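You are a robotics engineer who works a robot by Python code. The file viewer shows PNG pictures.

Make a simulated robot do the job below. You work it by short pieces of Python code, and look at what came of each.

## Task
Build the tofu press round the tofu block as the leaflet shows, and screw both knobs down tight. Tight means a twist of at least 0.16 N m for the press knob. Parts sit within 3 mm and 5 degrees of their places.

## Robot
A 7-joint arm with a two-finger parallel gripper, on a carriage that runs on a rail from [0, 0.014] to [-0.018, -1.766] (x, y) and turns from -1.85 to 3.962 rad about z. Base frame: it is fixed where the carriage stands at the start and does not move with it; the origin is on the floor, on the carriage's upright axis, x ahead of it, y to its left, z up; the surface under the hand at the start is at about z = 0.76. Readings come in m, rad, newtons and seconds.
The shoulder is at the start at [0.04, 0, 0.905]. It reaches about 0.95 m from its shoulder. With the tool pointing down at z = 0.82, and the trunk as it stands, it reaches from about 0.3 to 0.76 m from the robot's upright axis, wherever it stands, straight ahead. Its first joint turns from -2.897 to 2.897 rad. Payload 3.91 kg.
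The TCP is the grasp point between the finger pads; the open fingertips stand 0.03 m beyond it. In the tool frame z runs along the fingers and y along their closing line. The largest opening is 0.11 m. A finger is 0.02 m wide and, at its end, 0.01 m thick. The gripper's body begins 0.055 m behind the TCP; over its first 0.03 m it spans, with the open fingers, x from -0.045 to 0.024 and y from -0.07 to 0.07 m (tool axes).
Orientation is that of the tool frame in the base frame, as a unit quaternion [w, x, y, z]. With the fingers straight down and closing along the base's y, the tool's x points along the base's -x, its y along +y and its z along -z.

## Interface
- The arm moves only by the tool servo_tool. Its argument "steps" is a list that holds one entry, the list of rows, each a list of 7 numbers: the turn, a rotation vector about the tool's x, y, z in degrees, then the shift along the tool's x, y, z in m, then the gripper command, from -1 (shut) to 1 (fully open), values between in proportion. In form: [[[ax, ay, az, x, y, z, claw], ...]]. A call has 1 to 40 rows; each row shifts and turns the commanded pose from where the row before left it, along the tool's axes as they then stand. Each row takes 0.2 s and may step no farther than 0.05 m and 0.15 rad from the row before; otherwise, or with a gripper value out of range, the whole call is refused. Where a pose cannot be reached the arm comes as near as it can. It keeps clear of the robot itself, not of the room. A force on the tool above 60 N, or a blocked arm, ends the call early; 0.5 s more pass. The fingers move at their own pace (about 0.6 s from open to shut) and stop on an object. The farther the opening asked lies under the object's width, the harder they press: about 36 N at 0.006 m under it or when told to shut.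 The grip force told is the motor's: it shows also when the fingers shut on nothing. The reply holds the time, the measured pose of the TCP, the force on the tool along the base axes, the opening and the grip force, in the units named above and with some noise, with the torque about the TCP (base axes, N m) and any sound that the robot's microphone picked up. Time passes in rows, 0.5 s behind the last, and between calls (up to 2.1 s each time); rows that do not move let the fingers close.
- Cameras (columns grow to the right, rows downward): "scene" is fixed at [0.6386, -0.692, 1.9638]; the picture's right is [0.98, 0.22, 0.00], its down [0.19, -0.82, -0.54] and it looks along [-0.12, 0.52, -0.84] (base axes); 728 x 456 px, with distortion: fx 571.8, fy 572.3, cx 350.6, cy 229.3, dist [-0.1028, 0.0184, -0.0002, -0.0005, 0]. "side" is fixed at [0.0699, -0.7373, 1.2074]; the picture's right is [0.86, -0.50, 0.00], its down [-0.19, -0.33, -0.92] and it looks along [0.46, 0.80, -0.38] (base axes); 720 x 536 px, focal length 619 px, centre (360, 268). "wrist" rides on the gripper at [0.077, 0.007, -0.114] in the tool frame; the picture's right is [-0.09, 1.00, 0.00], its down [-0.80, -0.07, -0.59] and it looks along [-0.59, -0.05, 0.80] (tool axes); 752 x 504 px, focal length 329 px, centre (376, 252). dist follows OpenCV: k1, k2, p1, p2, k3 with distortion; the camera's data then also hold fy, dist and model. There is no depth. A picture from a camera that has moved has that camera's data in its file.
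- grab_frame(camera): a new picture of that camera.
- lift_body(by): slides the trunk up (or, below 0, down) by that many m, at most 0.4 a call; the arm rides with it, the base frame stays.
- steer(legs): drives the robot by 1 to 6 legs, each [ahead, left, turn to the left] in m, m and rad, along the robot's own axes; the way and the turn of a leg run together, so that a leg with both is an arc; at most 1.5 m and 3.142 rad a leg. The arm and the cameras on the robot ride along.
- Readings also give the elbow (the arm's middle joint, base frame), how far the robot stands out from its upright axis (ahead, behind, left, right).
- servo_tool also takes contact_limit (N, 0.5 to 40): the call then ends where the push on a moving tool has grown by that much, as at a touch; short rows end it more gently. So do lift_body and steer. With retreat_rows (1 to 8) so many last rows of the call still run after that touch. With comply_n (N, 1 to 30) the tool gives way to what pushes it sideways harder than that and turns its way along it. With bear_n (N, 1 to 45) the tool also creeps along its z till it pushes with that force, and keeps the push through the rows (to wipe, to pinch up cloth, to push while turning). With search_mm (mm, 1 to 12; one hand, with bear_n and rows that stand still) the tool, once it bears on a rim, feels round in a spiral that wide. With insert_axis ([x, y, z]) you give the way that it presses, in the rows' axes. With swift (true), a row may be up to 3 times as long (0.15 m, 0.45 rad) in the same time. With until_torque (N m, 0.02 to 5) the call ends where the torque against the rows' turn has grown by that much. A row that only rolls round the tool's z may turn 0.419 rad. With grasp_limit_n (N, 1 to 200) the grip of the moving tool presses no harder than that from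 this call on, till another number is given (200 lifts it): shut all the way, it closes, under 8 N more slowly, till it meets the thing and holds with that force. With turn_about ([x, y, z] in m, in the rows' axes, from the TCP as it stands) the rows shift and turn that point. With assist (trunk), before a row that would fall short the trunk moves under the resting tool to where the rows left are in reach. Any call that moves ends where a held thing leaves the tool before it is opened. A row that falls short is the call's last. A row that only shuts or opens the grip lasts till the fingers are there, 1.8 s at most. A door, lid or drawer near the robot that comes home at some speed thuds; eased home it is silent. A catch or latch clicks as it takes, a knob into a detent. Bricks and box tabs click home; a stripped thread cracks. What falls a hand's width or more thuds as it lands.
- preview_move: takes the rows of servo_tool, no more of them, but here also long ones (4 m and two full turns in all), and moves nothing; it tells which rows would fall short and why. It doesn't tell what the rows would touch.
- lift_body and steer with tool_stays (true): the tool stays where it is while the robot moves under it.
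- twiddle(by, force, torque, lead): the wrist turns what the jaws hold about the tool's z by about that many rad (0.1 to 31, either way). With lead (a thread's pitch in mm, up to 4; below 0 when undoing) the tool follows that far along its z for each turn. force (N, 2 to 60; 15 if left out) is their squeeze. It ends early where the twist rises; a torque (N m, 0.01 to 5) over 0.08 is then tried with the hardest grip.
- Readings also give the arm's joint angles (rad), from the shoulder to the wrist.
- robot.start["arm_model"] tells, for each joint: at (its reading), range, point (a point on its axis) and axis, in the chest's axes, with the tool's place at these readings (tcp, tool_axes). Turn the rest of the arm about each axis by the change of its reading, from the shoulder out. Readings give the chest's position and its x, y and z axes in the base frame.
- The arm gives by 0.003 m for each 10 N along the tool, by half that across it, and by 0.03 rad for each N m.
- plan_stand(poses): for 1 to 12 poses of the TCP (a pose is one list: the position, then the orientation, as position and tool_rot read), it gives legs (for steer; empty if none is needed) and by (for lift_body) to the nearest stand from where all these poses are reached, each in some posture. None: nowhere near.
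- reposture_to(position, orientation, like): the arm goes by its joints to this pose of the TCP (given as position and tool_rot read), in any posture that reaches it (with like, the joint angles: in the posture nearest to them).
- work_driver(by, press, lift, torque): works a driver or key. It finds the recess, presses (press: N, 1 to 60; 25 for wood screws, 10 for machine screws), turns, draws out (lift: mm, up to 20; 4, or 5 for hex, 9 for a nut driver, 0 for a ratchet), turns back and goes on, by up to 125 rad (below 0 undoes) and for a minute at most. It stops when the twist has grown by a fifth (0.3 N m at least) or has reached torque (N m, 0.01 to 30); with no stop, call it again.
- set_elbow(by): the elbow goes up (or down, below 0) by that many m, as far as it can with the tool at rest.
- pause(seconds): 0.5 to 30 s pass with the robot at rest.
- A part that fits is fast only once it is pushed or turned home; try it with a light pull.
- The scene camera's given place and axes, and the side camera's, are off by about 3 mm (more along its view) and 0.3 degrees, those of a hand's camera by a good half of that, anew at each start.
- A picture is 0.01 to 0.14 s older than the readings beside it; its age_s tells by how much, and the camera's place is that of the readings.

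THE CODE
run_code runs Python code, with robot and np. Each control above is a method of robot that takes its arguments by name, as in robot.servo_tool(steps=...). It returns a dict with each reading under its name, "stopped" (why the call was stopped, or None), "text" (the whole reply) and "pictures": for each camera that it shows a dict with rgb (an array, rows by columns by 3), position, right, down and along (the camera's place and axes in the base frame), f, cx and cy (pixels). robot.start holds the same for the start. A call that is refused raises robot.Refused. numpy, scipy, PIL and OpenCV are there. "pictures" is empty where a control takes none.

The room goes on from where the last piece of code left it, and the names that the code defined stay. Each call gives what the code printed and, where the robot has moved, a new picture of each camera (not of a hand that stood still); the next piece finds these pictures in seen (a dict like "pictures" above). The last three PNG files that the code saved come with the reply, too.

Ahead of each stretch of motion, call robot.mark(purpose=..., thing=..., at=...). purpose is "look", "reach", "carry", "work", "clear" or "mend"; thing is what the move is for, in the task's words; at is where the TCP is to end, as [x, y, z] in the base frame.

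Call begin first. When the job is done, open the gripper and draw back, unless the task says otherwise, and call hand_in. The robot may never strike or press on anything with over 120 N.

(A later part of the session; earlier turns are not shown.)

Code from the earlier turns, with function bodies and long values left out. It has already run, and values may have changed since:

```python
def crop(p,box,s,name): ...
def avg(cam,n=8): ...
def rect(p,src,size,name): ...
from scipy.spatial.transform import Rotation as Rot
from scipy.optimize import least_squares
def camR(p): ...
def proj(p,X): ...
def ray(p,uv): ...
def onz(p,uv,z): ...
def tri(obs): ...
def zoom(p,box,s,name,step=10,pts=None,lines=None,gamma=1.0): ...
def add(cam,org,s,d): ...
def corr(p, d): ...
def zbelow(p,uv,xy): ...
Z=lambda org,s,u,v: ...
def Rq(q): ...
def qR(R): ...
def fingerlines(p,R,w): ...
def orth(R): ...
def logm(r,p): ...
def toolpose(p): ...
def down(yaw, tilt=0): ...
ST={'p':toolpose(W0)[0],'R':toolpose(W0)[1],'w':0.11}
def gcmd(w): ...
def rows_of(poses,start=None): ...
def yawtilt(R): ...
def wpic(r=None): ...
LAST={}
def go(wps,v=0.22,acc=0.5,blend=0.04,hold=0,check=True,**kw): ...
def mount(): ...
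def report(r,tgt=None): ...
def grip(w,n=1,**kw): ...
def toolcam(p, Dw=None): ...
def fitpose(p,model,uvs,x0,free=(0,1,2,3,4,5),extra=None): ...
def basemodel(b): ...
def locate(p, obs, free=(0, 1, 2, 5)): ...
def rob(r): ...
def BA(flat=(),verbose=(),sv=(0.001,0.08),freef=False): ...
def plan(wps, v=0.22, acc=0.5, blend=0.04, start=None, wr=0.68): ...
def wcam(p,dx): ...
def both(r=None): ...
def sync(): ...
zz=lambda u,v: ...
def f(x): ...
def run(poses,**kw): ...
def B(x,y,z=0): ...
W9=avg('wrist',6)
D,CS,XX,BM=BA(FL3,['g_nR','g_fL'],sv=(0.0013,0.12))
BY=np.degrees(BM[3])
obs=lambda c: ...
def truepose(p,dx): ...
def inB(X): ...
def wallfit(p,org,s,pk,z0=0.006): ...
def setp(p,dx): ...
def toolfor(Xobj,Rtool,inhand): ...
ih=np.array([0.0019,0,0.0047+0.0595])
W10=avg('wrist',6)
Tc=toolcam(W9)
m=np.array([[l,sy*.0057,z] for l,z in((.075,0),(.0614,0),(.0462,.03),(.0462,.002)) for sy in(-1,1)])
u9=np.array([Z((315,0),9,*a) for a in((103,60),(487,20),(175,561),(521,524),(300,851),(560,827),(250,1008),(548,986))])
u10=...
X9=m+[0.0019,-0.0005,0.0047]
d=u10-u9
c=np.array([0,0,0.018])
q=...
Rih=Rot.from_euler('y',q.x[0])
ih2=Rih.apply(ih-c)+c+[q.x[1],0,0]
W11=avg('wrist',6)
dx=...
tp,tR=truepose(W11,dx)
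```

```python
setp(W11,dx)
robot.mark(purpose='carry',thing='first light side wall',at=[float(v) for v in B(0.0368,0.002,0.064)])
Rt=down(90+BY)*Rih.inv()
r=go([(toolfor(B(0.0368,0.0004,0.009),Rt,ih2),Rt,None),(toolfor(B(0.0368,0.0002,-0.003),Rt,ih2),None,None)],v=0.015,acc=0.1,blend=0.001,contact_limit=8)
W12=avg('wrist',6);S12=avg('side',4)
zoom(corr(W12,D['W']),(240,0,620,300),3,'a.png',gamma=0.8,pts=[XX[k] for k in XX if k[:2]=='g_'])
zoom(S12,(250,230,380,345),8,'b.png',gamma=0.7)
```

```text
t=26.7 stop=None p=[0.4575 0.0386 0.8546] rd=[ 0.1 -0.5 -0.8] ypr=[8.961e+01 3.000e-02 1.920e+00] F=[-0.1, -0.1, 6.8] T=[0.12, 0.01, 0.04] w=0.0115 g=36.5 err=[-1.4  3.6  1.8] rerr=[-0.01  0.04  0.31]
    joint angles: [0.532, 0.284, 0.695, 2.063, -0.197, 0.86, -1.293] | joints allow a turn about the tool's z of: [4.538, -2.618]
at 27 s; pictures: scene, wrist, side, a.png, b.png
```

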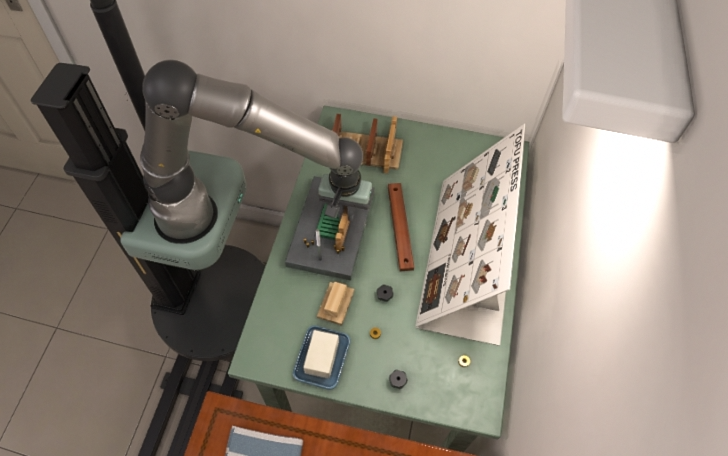

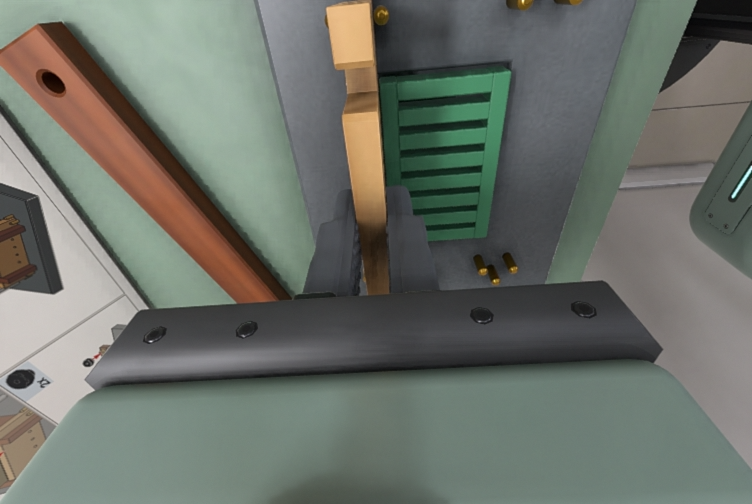

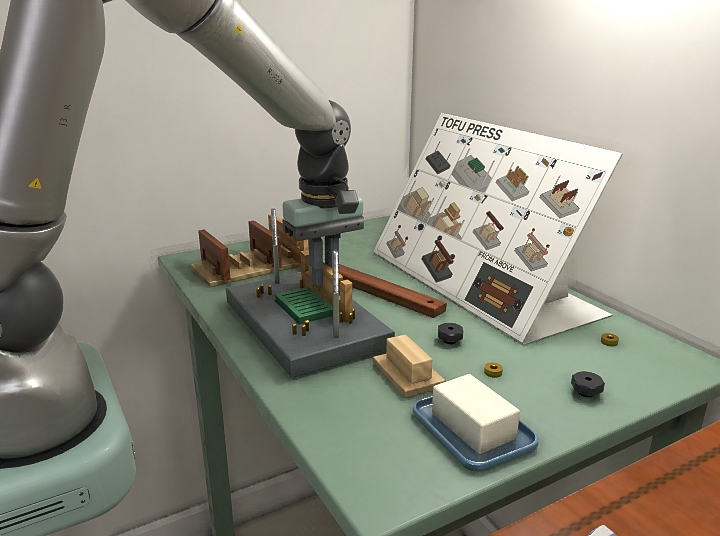

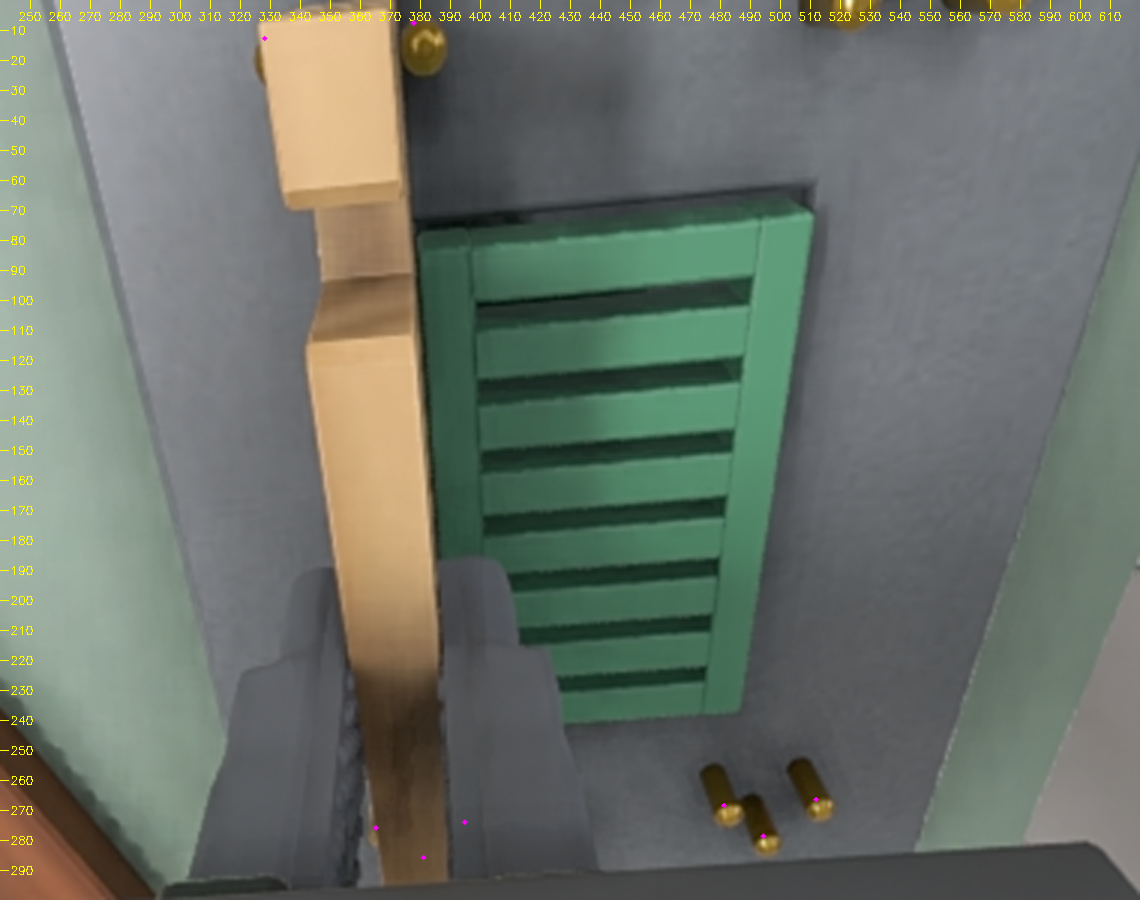

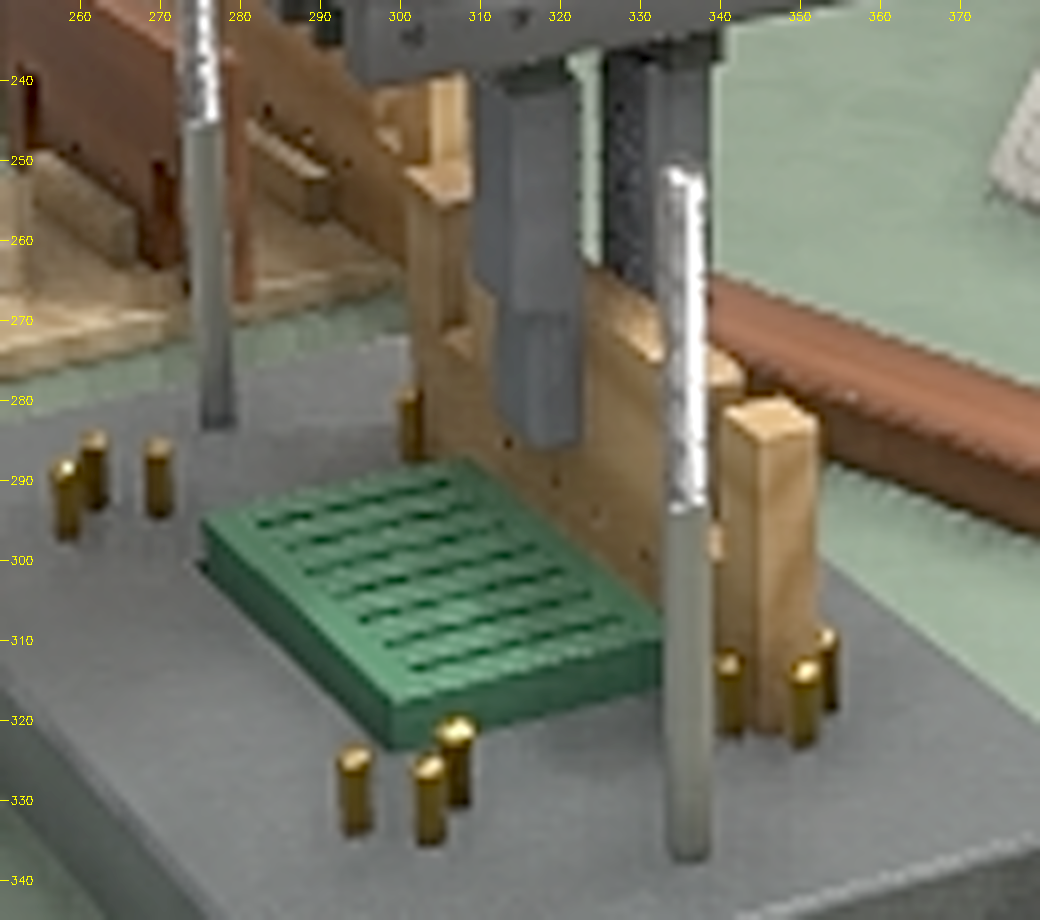

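```python
def pict(names=('W',),n=6): return avg('wrist',n)
robot.mark(purpose='clear',thing='first light side wall',at=[0.458,0.037,0.90])
sync();p=ST['p'].copy()
r=grip(0.036)
robot.mark(purpose='reach',thing='second light side wall',at=[0.5155,0.300,0.832])
r=go([([p[0],p[1],0.90],down(90+BY),None),([0.48,0.07,0.935],None,None),([0.5155,0.24,0.925],down(92.6),None),([0.5155,0.300,0.90],None,None),([0.5155,0.300,0.832],None,None)],v=0.2,acc=0.25,blend=0.03,hold=1)
W13=avg('wrist',6)
zoom(W13,(270,0,470,300),4,'a.png',gamma=0.9)
```

```text
t=27.7 stop=None p=[0.4573 0.0386 0.8546] rd=[ 0.2 -0.5 -0.9] ypr=[8.962e+01 5.000e-02 1.910e+00] F=[0.1, -0.3, -0.3] T=[-0.03, 0.02, 0.0] w=0.0364 g=0.1 err=[-0.2  0.3  0.4] rerr=[-0.01  0.03  0.01]
    mean force: [-0.04, -0.27, 0.05] | joint angles: [0.532, 0.284, 0.695, 2.063, -0.195, 0.86, -1.293] | joints allow a turn about the tool's z of: [4.538, -2.618]
t=31.3 stop=None p=[0.5158 0.2992 0.8291] rd=[-0.   0.9 -0.2] ypr=[ 9.241e+01 -1.300e-01 -9.000e-02] F=[0.1, -0.2, 0.1] T=[0.03, 0.02, -0.01] w=0.0364 g=0.0 err=[ 0.3 -0.8 -2.9] rerr=[-0.09 -0.13 -0.19]
    joint angles: [-0.103, 0.681, 0.675, 1.574, -0.473, 1.054, -0.705] | joints allow a turn about the tool's z of: [4.712, -2.618]
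at 31 s; pictures: scene, wrist, side, a.png
```

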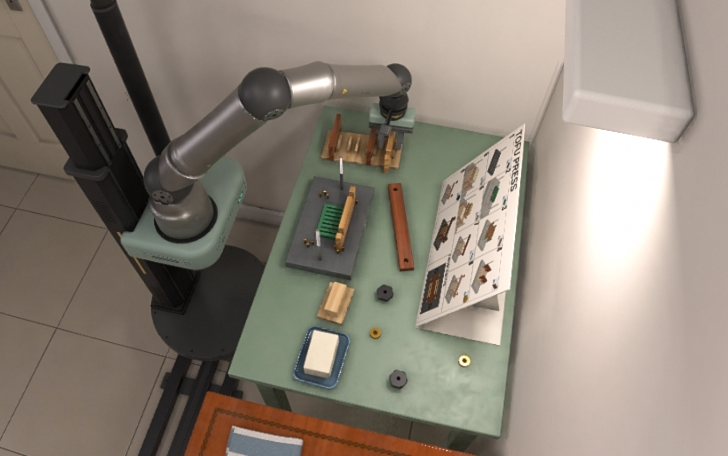

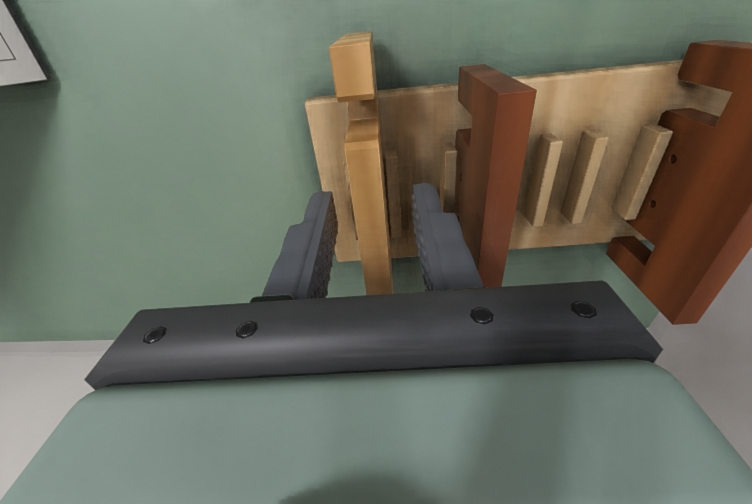

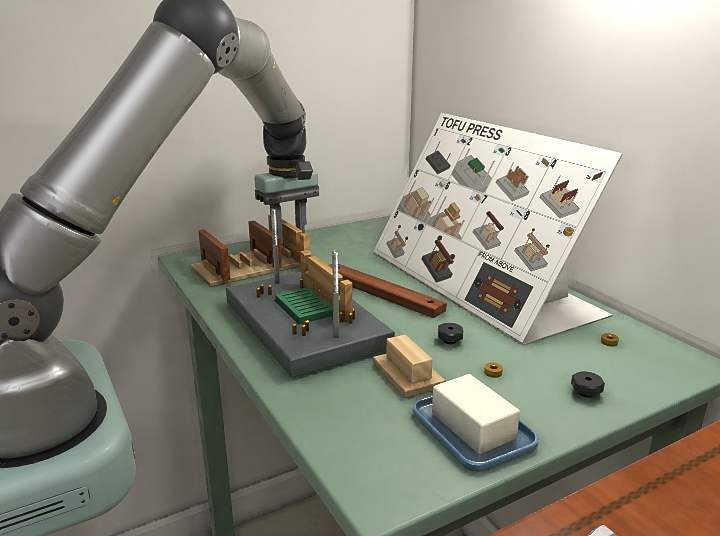

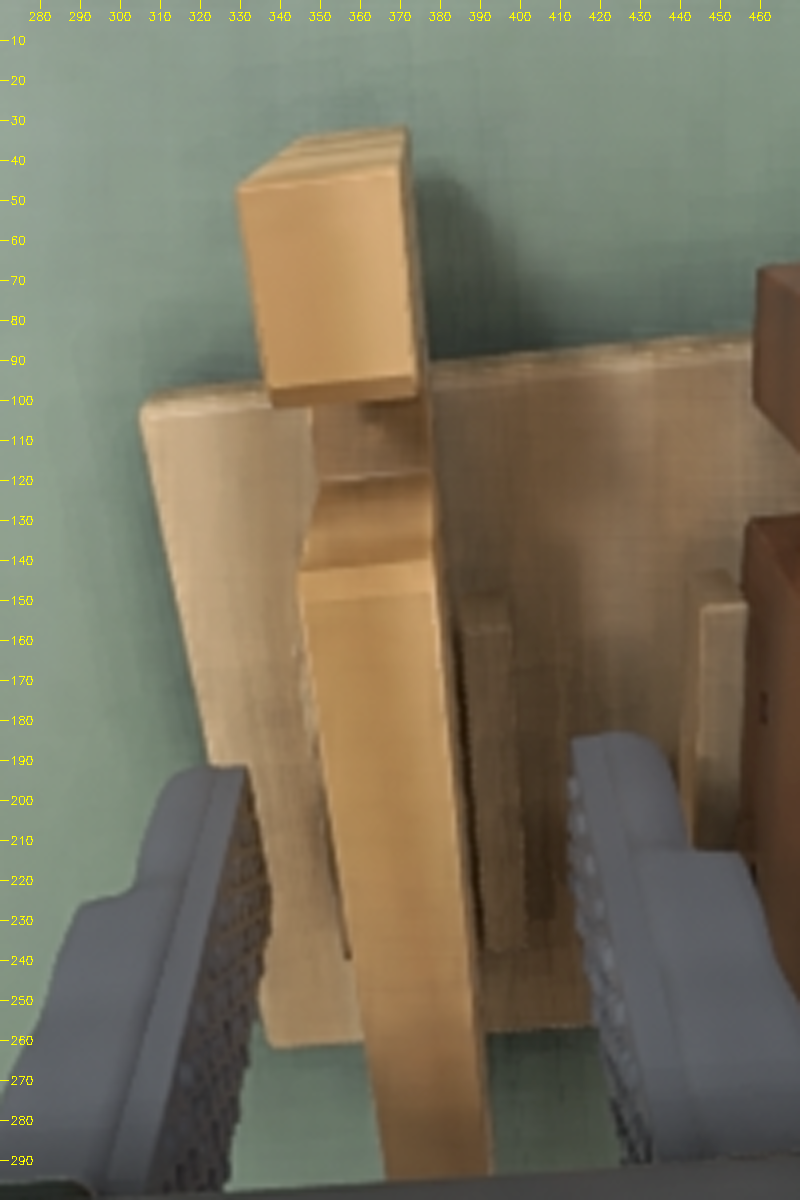

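```python
r=grip(0.0)
W14=avg('wrist',6)
robot.mark(purpose='carry',thing='second light side wall',at=[float(v) for v in B(-0.0368,-0.007,0.063)])
sync();p=ST['p'].copy();t=B(-0.0368,-0.007)
r=go([([p[0],p[1],0.93],None,None),([0.388,0.26,0.968],down(90+BY),None),([t[0],t[1]+0.02,0.968],None,None),([t[0],t[1],0.92],None,None),([t[0],t[1],0.877],None,None)],v=0.18,acc=0.25,blend=0.03,hold=2)
W15=avg('wrist',6);S15=avg('side',4)
zoom(corr(W15,D['W']),(150,0,500,300),4,'a.png',gamma=0.8,pts=[XX[k] for k in XX if k[:2] in('g_','r_')])
```

```text
t=31.9 stop=None p=[0.5158 0.2994 0.8294] rd=[ 0.   0.8 -0.2] ypr=[ 9.242e+01 -1.600e-01 -6.000e-02] F=[0.7, 0.8, 0.7] T=[0.0, -0.02, 0.04] w=0.0114 g=36.0 err=[ 0.3 -0.6 -2.6] rerr=[-0.06 -0.16 -0.18]
    mean force: [0.22, 0.27, -0.02] | joint angles: [-0.103, 0.681, 0.675, 1.574, -0.473, 1.054, -0.705] | joints allow a turn about the tool's z of: [4.712, -2.618]
t=36.2 stop=None p=[0.3883 0.0244 0.876 ] rd=[-0.7  1.  -0.6] ypr=[ 8.959e+01  4.000e-02 -1.000e-01] F=[0.5, -0.5, -1.1] T=[-0.02, 0.01, -0.01] w=0.0115 g=36.3 err=[ 3.1 -2.9 -1. ] rerr=[-0.1   0.04  0.29]
    mean force: [0.14, 0.07, -1.34] | joint angles: [0.412, 0.031, 0.492, 2.244, -0.019, 0.869, -1.471] | joints allow a turn about the tool's z of: [4.363, -1.571]
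at 36 s; pictures: scene, wrist, side, a.png
```

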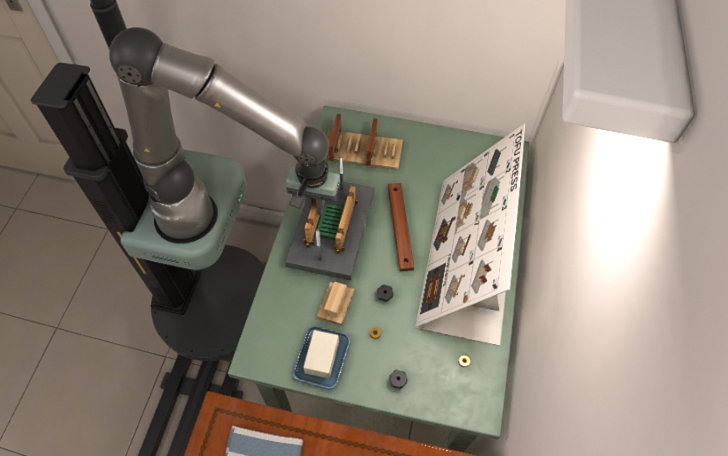

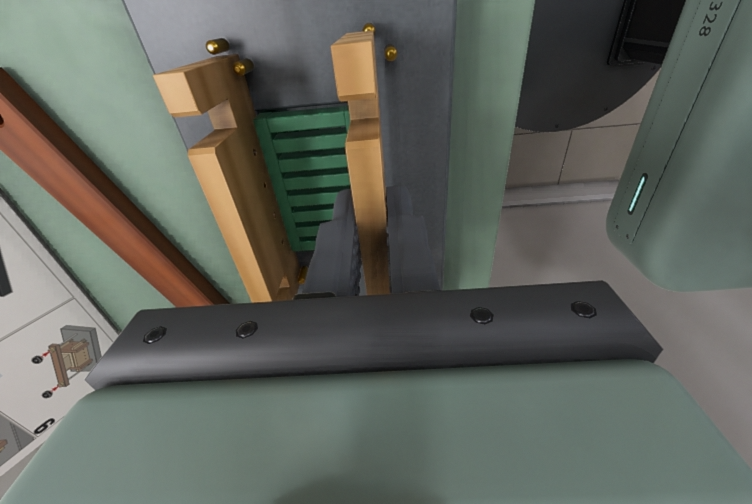

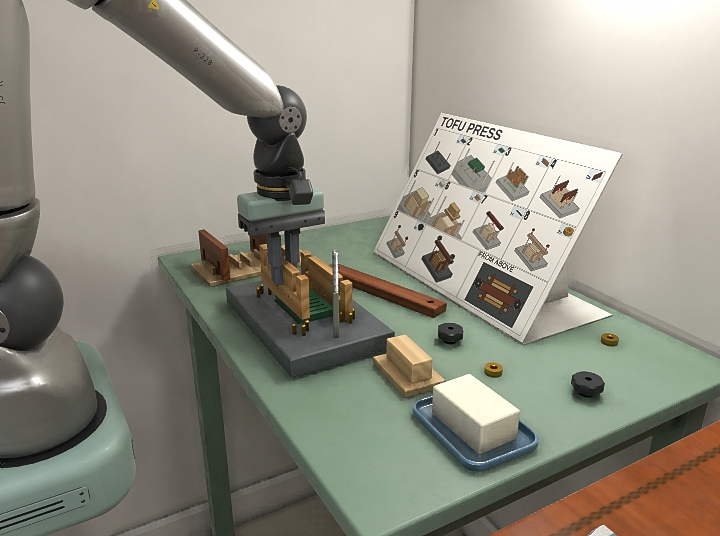

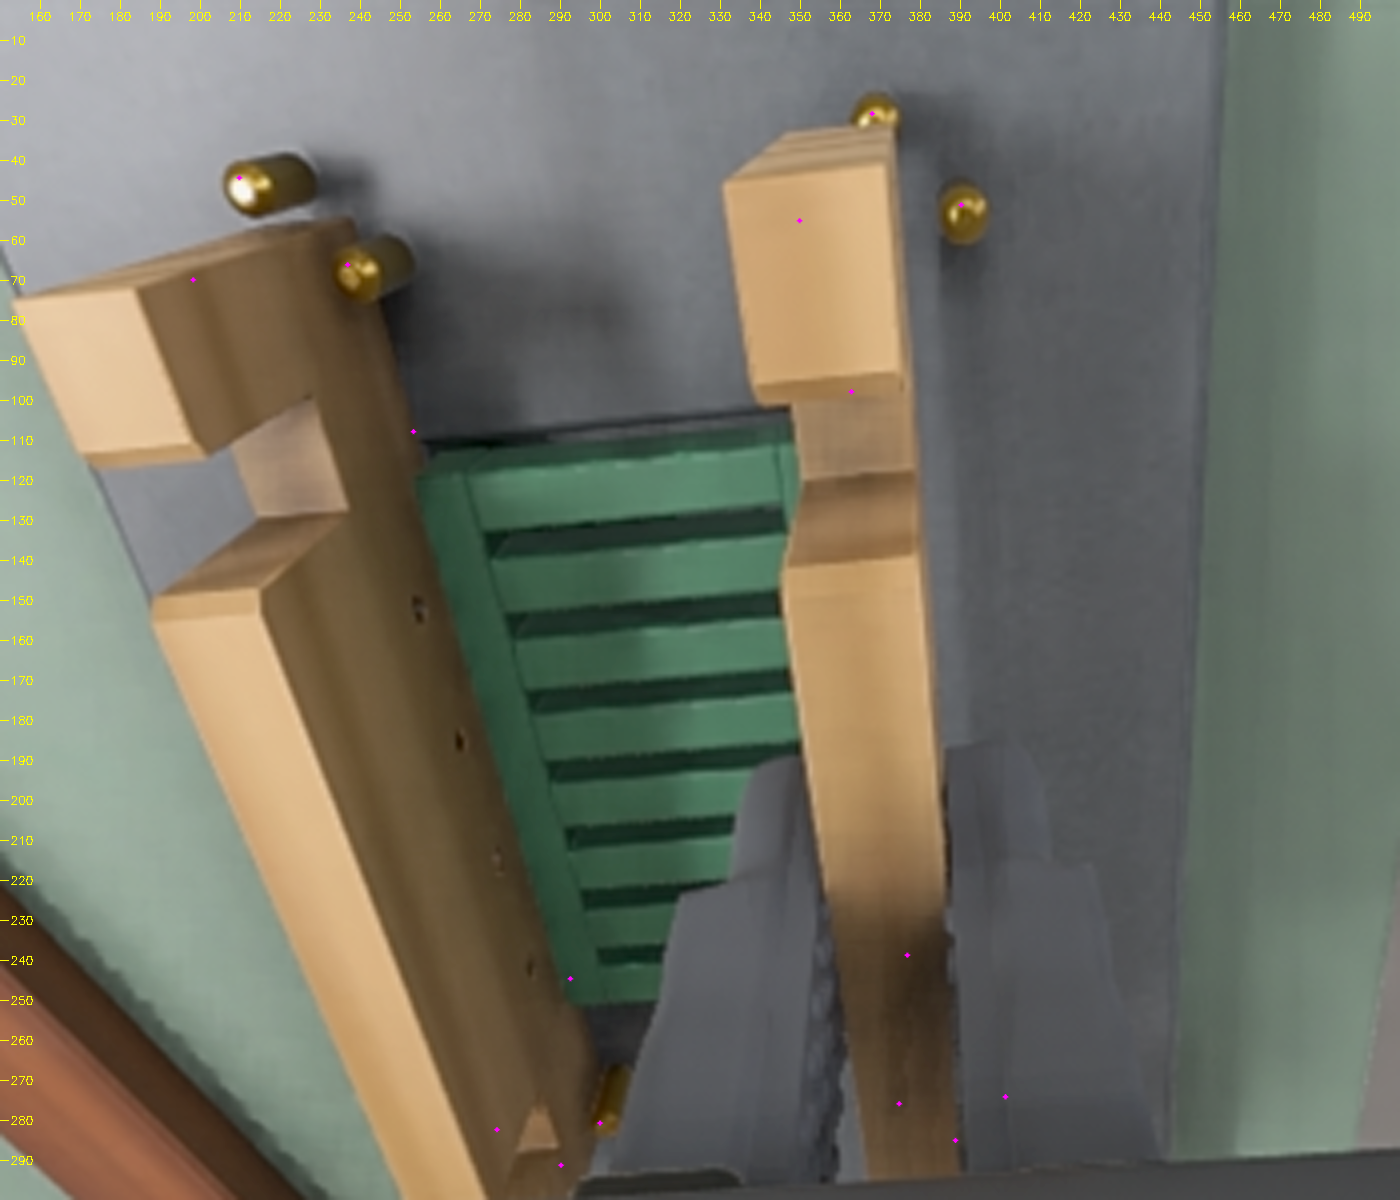

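```python
dx=locate(W15,[(k,Z((150,0),4,*uv)) for k,uv in dict(g_nRe=(242,189),g_nRi=(352,274),g_nLe=(877,120),g_nLo=(964,215),g_fRi=(603,1127)).items()])
tp,tR=truepose(W15,dx)
m=np.array([[l,sy*.0058,z] for l,z in((.075,0),(.075,.0595),(.0614,0),(.0462,.03),(.0462,.002),(.0443,0)) for sy in(-1,1)])
U=[Z((150,0),4,*a) for a in((724,183),(890,163),(787,132),(895,124),(753,385),(902,370),(803,479),(916,470),(783,566),(918,554),(784,600),(921,590))]
h2=fitpose(toolcam(W15),m,U,[-0.008,0,0.003,0,0,0],free=(0,1,2,4))
h2b=fitpose(toolcam(W15),m,U,[-0.008,0,0.003,0,0,0],free=(0,1,2))
for h in(h2,h2b):
  Rih=Rot.from_rotvec(h[3:]);ih=Rih.apply([0,0,.0595])+[h[0],0,h[2]]
  for l in(.075,-.075): print('bottom end',(inB(tp+tR.apply(Rih.apply([l,0,0])+ih))*1000).round(1))
c15=wcam(W15,dx)
print('first wall',[(inB(onz(c15,Z((150,0),4,*a),BM[2]+0.0595))*1000).round(1) for a in((12,302),(137,287),(79,456),(196,443),(153,622),(262,613),(402,1198),(485,1198))])
L=[]
for l in(.075,-.075):
    for sy in(-1,1): L.append([tp+tR.apply(np.array([l,sy*.006,z])+ih) for z in(-0.0595,0)])
L+=[(L[0][1],L[1][1]),(L[1][1],L[3][1]),(L[0][0],L[1][0])]
zoom(corr(S15,D['S']),(245,240,325,345),9,'c.png',gamma=0.7,lines=L)
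```

```text
locate d= [ 0.3 -0.9 -0.4] [ 0.05  0.   -0.04] rms 0.34 -> [0.3886 0.0234 0.8756] [ 8.955e+01  4.000e-02 -5.000e-02]
fit [-7.1 -0.2  1.8] [ 0.   -0.14  0.  ] res [ 0.5 -0.6 -1.1  0.2 -0.4  0.2 -0.9 -0.6  0.6 -0.3  0.1 -0.1  0.3  0.6
 -0.1  0.2  0.4  0.8  0.   0.8  0.5 -0.3 -0.2 -0.8]
fit [-7.2 -0.2  2.1] [0. 0. 0.] res [ 0.5 -0.4 -1.1  0.4 -0.4 -0.  -0.9 -0.9  0.6 -0.1  0.1  0.   0.3  0.4
 -0.1  0.1  0.4  0.8  0.   0.8  0.6 -0.3 -0.2 -0.8]
bottom end [-33.1 -78.6  22.5]
bottom end [-33.7  71.4  22.8]
bottom end [-33.1 -78.7  22.5]
bottom end [-33.7  71.3  22.3]
first wall [array([ 42. , -73.4,  59.5]), array([ 30.1, -73.6,  59.5]), array([ 42. , -60. ,  59.5]), array([ 30.2, -60.2,  59.5]), array([ 41.8, -43.5,  59.5]), array([ 30.1, -43.4,  59.5]), array([41.9, 40.8, 59.5]), array([30.1, 41.8, 59.5])]
at 36 s; pictures: c.png
```

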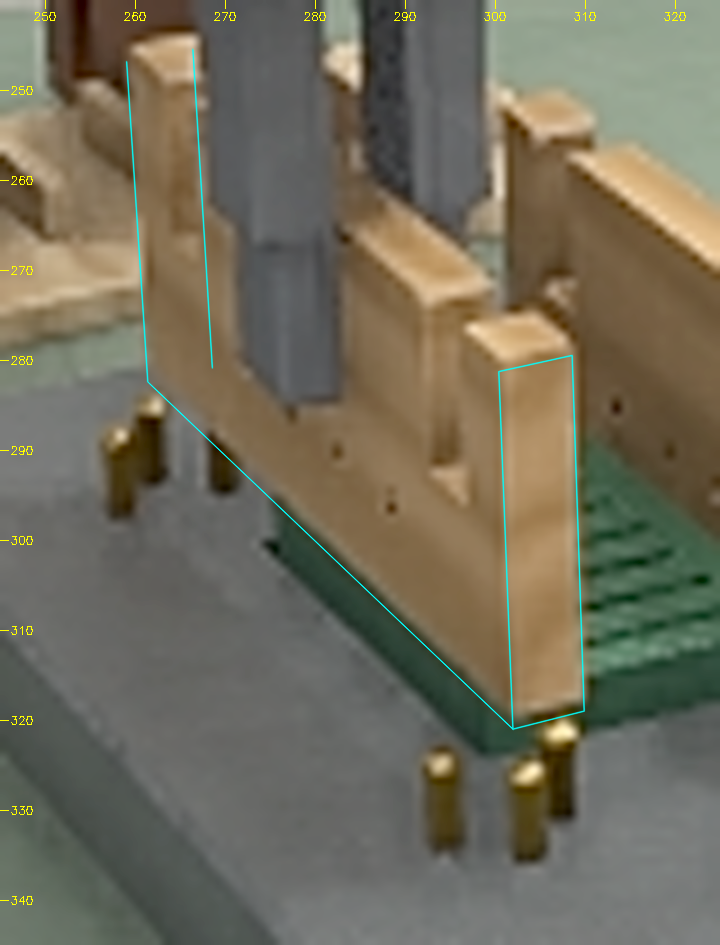

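```python
setp(W15,dx)
Rih=Rot.identity();ih=np.array([-0.0071,0,0.0020+0.0595])
Rt=down(90+BY)
r=go([(toolfor(B(-0.0368,0.0005,0.0172),Rt,ih),Rt,None)],v=0.02,acc=0.06,hold=1)
W16=avg('wrist',6)
zoom(corr(W16,D['W']),(180,0,420,130),6,'a.png',gamma=0.8,pts=[XX[k] for k in XX if k[:2] in('g_','r_')])
```

```text
t=37.4 stop=None p=[0.3843 0.0304 0.8727] rd=[-1.5  1.4 -2. ] ypr=[8.96e+01 6.00e-02 1.00e-02] F=[0.1, 0.0, -0.7] T=[0.03, 0.02, 0.0] w=0.0115 g=35.6 err=[-0.9  2.7  2.4] rerr=[0.01 0.06 0.29]
    joint angles: [0.401, 0.031, 0.499, 2.26, -0.019, 0.853, -1.452] | joints allow a turn about the tool's z of: [4.363, -1.571]
at 37 s; pictures: scene, wrist, side, a.png
```

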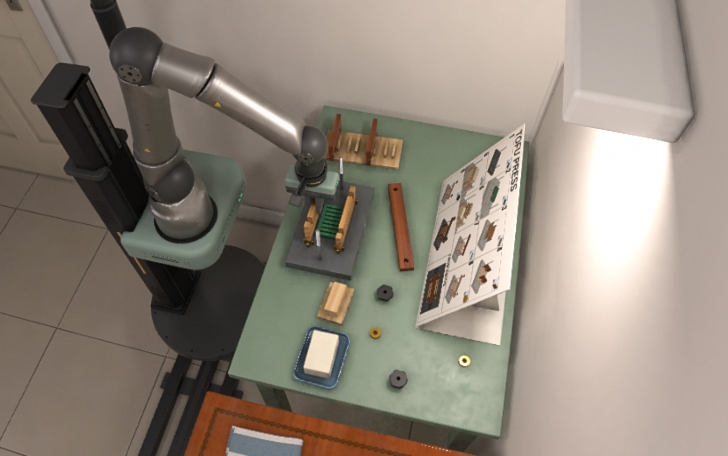

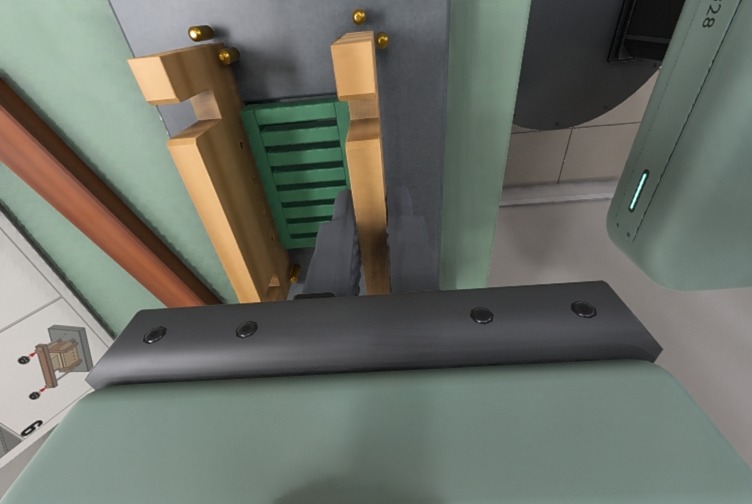

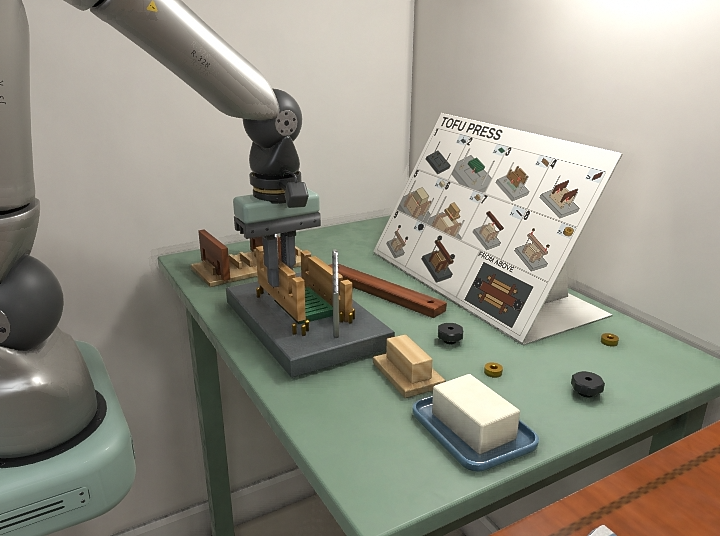

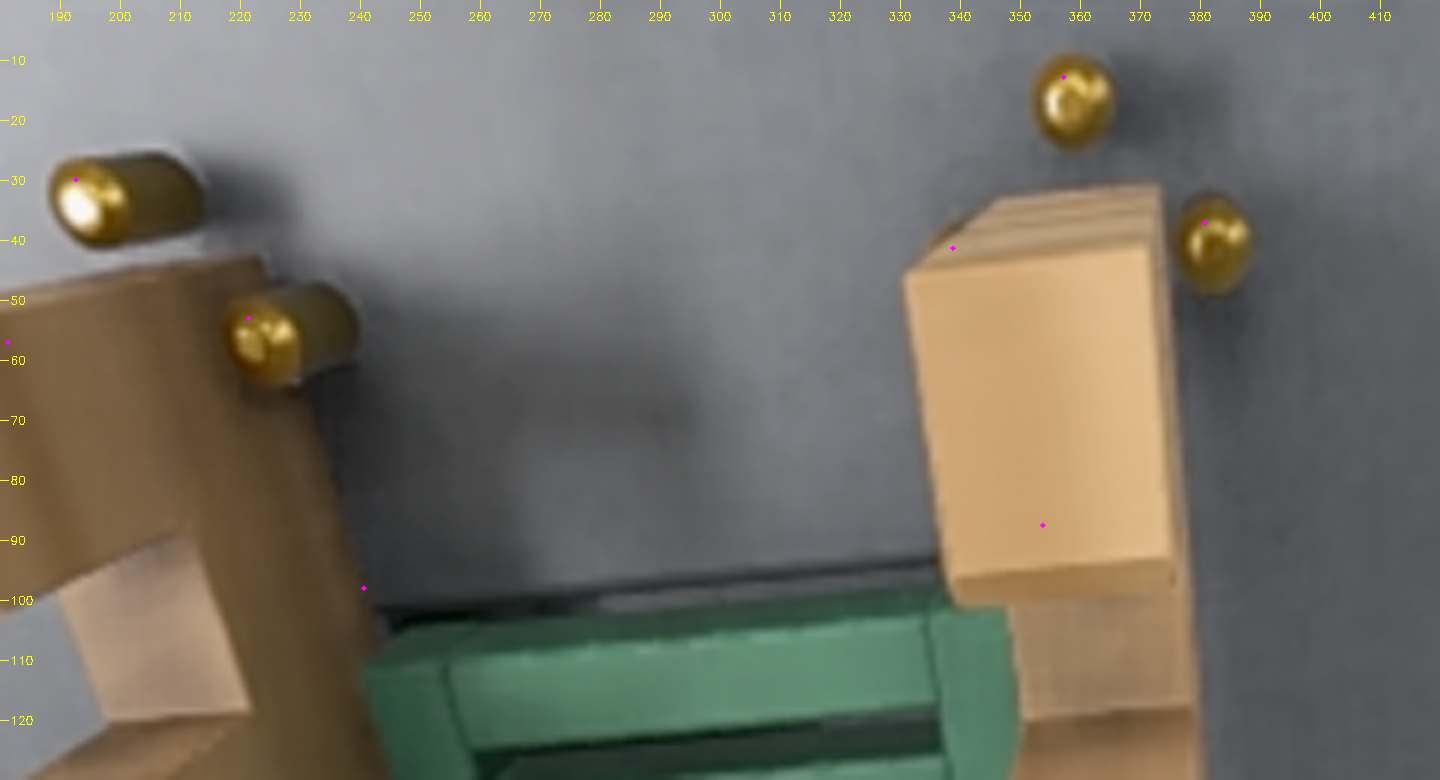

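```python
dx=locate(W16,[(k,Z((180,0),6,*uv)) for k,uv in dict(g_nRe=(80,207),g_nRi=(254,343),g_nLe=(1071,103),g_nLo=(1216,246)).items()]+[('g_fRi',np.array([290.8,278.5]))])
tp,tR=truepose(W16,dx)
for l in(.075,-.075): print('bottom end',(inB(tp+tR.apply(Rih.apply([l,0,0])+ih))*1000).round(1))
c16=wcam(W16,dx);print([(inB(onz(c16,Z((180,0),6,*a),tp[2]-ih[2]))*1000).round(1) for a in((1003,200),(1160,185))])
print('first wall bottom corner',(inB(onz(c16,Z((180,0),6,262,256),BM[2]))*1000).round(1))
print('peg width',np.linalg.norm(onz(c16,Z((180,0),6,1034,103),BM[2]+.013)-onz(c16,Z((180,0),6,1114,100),BM[2]+.013)))
```

```text
locate d= [ 0.2 -1.6 -0.9] [0.08 0.01 0.05] rms 0.71 -> [0.3846 0.0287 0.8718] [8.965e+01 7.000e-02 8.000e-02]
bottom end [-37.1 -73.3  18.6]
bottom end [-38.   76.7  18.8]
[array([-31.5, -73.1,  18.7]), array([-42.9, -73. ,  18.7])]
first wall bottom corner [ 30.6 -73.4   0. ]
peg width 0.005855202176151891
at 37 s; pictures: none, as the robot has not moved
```

```python
setp(W16,dx)
Rt=down(90+BY+0.1)
r=go([(toolfor(B(-0.0369,0.0006,0.0168),Rt,ih),Rt,None),(toolfor(B(-0.0369,0.0006,-0.003),Rt,ih),None,None)],v=0.018,acc=0.08,blend=0.0005,contact_limit=6)
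W17=avg('wrist',6);S17=avg('side',4)
zoom(S17,(250,230,380,345),8,'b.png',gamma=0.7)
```

```text
t=39.3 stop=None p=[0.3837 0.0294 0.8528] rd=[-0.5  0.8 -2.7] ypr=[ 8.91e+01  6.00e-02 -8.00e-02] F=[-0.4, 0.8, 2.6] T=[-0.15, -0.01, 0.02] w=0.0115 g=35.8 err=[-1.4  1.7  2.7] rerr=[-0.08  0.06 -0.31]
    joint angles: [0.393, 0.072, 0.497, 2.288, -0.051, 0.791, -1.415] | joints allow a turn about the tool's z of: [4.363, -1.571]
at 39 s; pictures: scene, wrist, side, b.png
```

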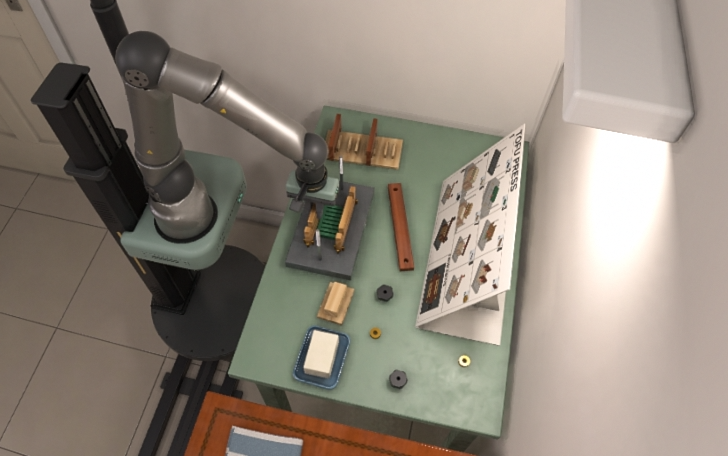

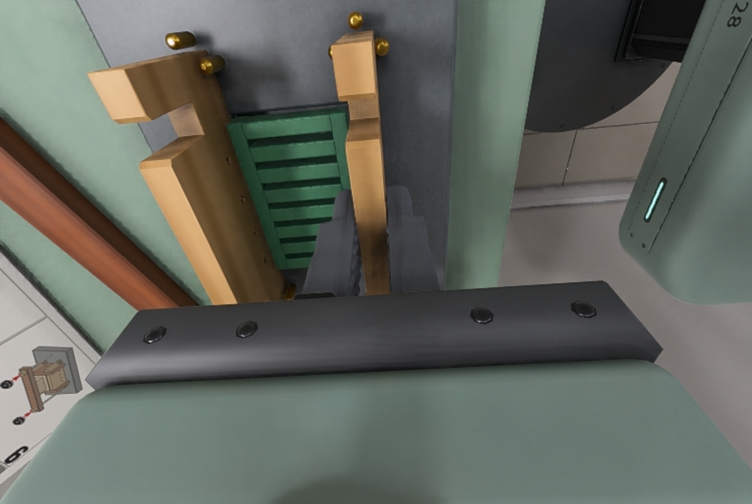

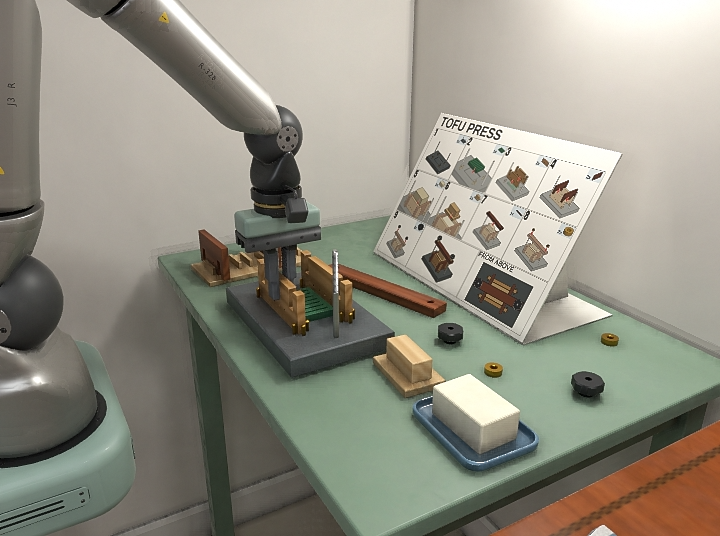

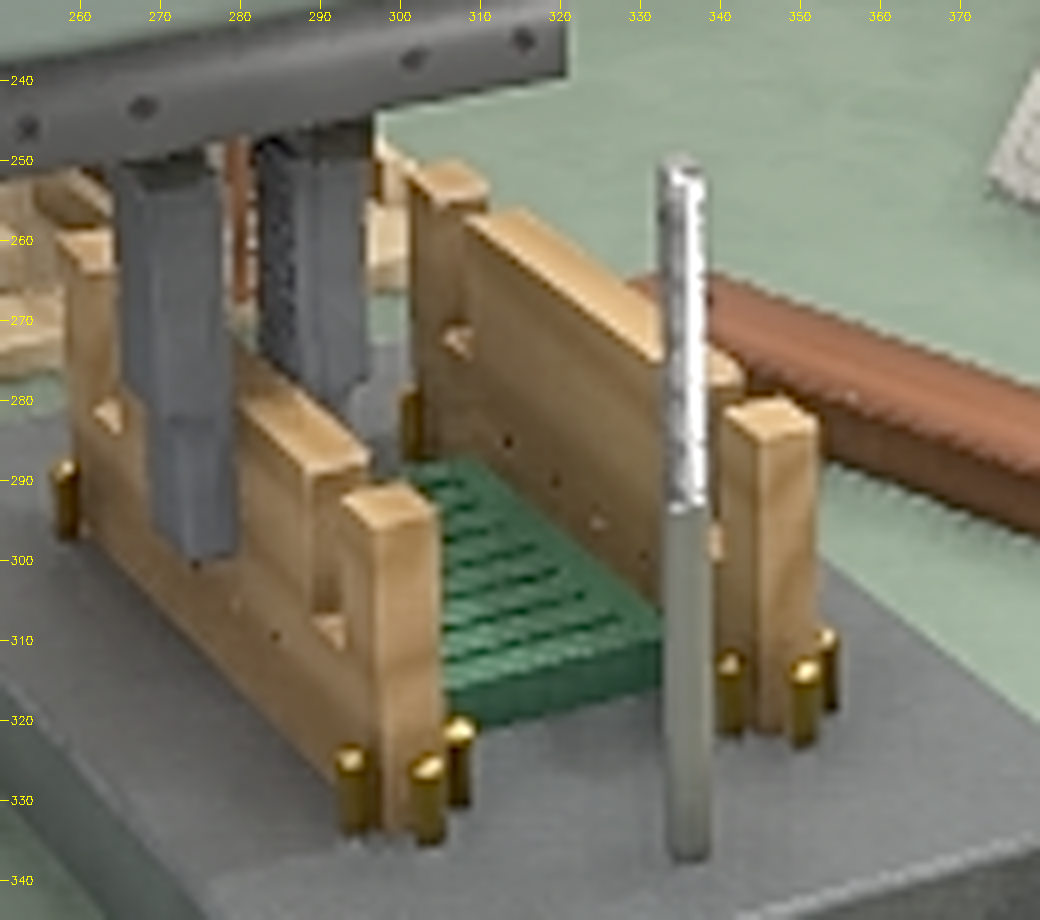

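```python
robot.mark(purpose='clear',thing='second light side wall',at=[0.384,0.03,0.90])
sync();p=ST['p'].copy()
r=grip(0.036)
robot.mark(purpose='reach',thing='first dark end wall',at=[0.3646,0.2984,0.845])
r=go([([p[0],p[1],0.90],down(90+BY),None),([0.368,0.07,0.935],None,None),([0.3646,0.25,0.92],down(92.6),None),([0.3646,0.2984,0.90],None,None),([0.3646,0.2984,0.8465],None,None)],v=0.2,acc=0.25,blend=0.03,hold=1)
W18=avg('wrist',6)
zoom(W18,(270,0,470,300),4,'a.png',gamma=0.8)
```

```text
t=39.9 stop=None p=[0.3843 0.0296 0.8516] rd=[-2.5  1.3 -0.4] ypr=[ 8.899e+01  9.000e-02 -4.000e-02] F=[0.3, -0.5, 0.2] T=[0.0, 0.0, 0.02] w=0.0355 g=0.0 err=[ 0.8 -0.2  0.2] rerr=[ 0.04  0.03 -0.1 ]
    mean force: [-0.01, 0.07, 0.66] | joint angles: [0.393, 0.075, 0.497, 2.288, -0.052, 0.789, -1.414] | joints allow a turn about the tool's z of: [4.363, -1.571]
t=43.1 stop=None p=[0.366  0.2985 0.8472] rd=[-0.3  0.4 -1.9] ypr=[ 9.247e+01  1.000e-02 -2.000e-02] F=[-0.1, -0.1, -0.1] T=[-0.02, -0.01, 0.0] w=0.0355 g=0.1 err=[1.4 0.1 0.7] rerr=[-0.02  0.01 -0.13]
    joint angles: [-0.087, 0.389, 0.787, 1.993, -0.354, 0.897, -0.553] | joints allow a turn about the tool's z of: [3.84, -3.142]
at 43 s; pictures: scene, wrist, side, a.png
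```

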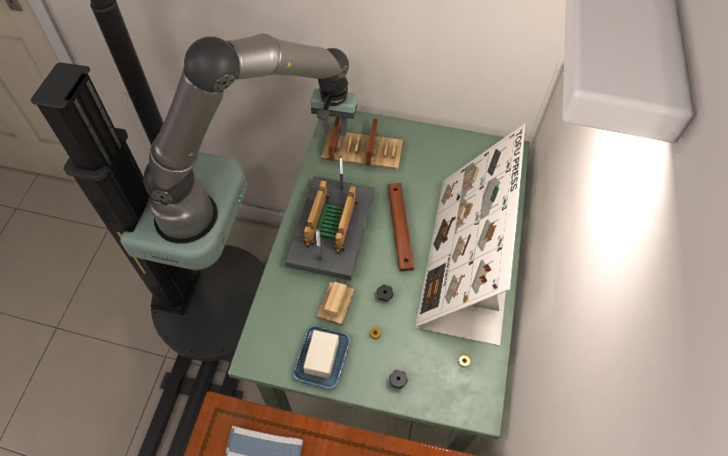

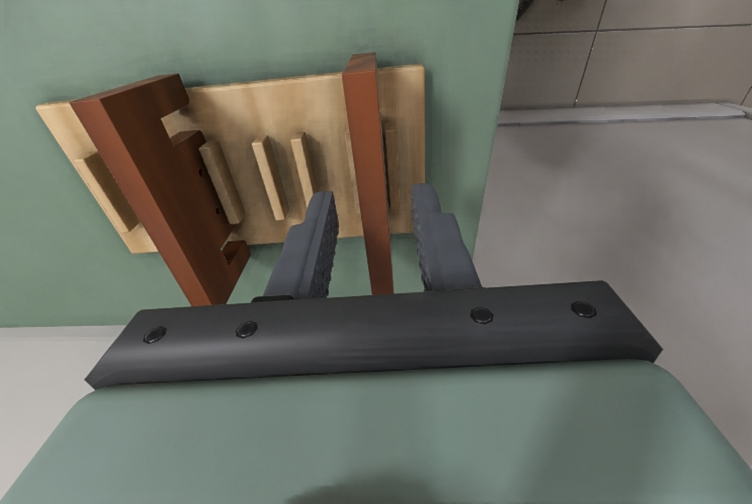

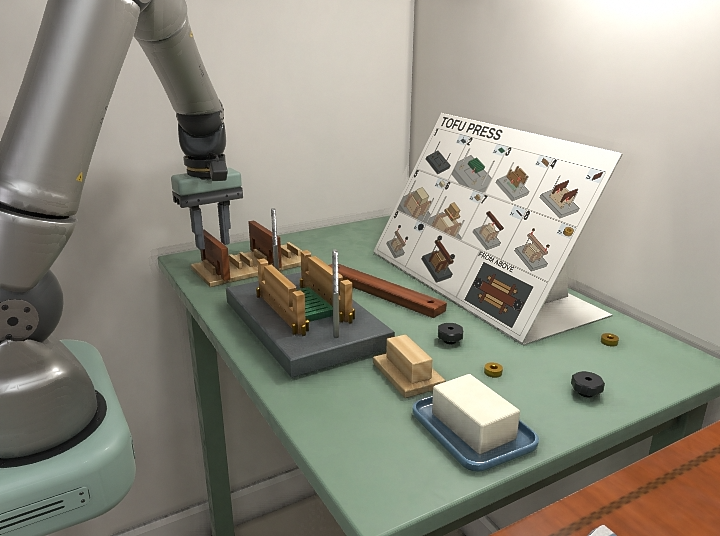

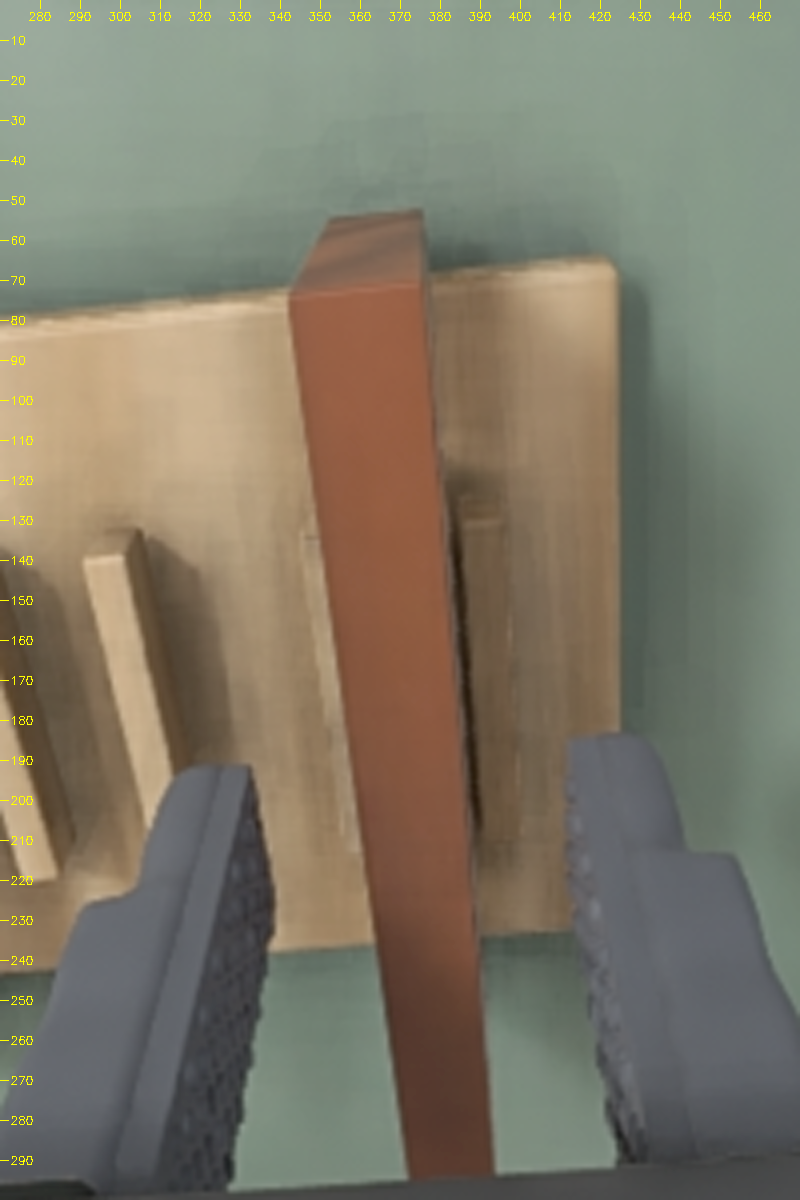

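```python
zoom(W18,(50,55,270,315),5,'a.png',gamma=0.6)
```

```text
at 43 s; pictures: a.png
```

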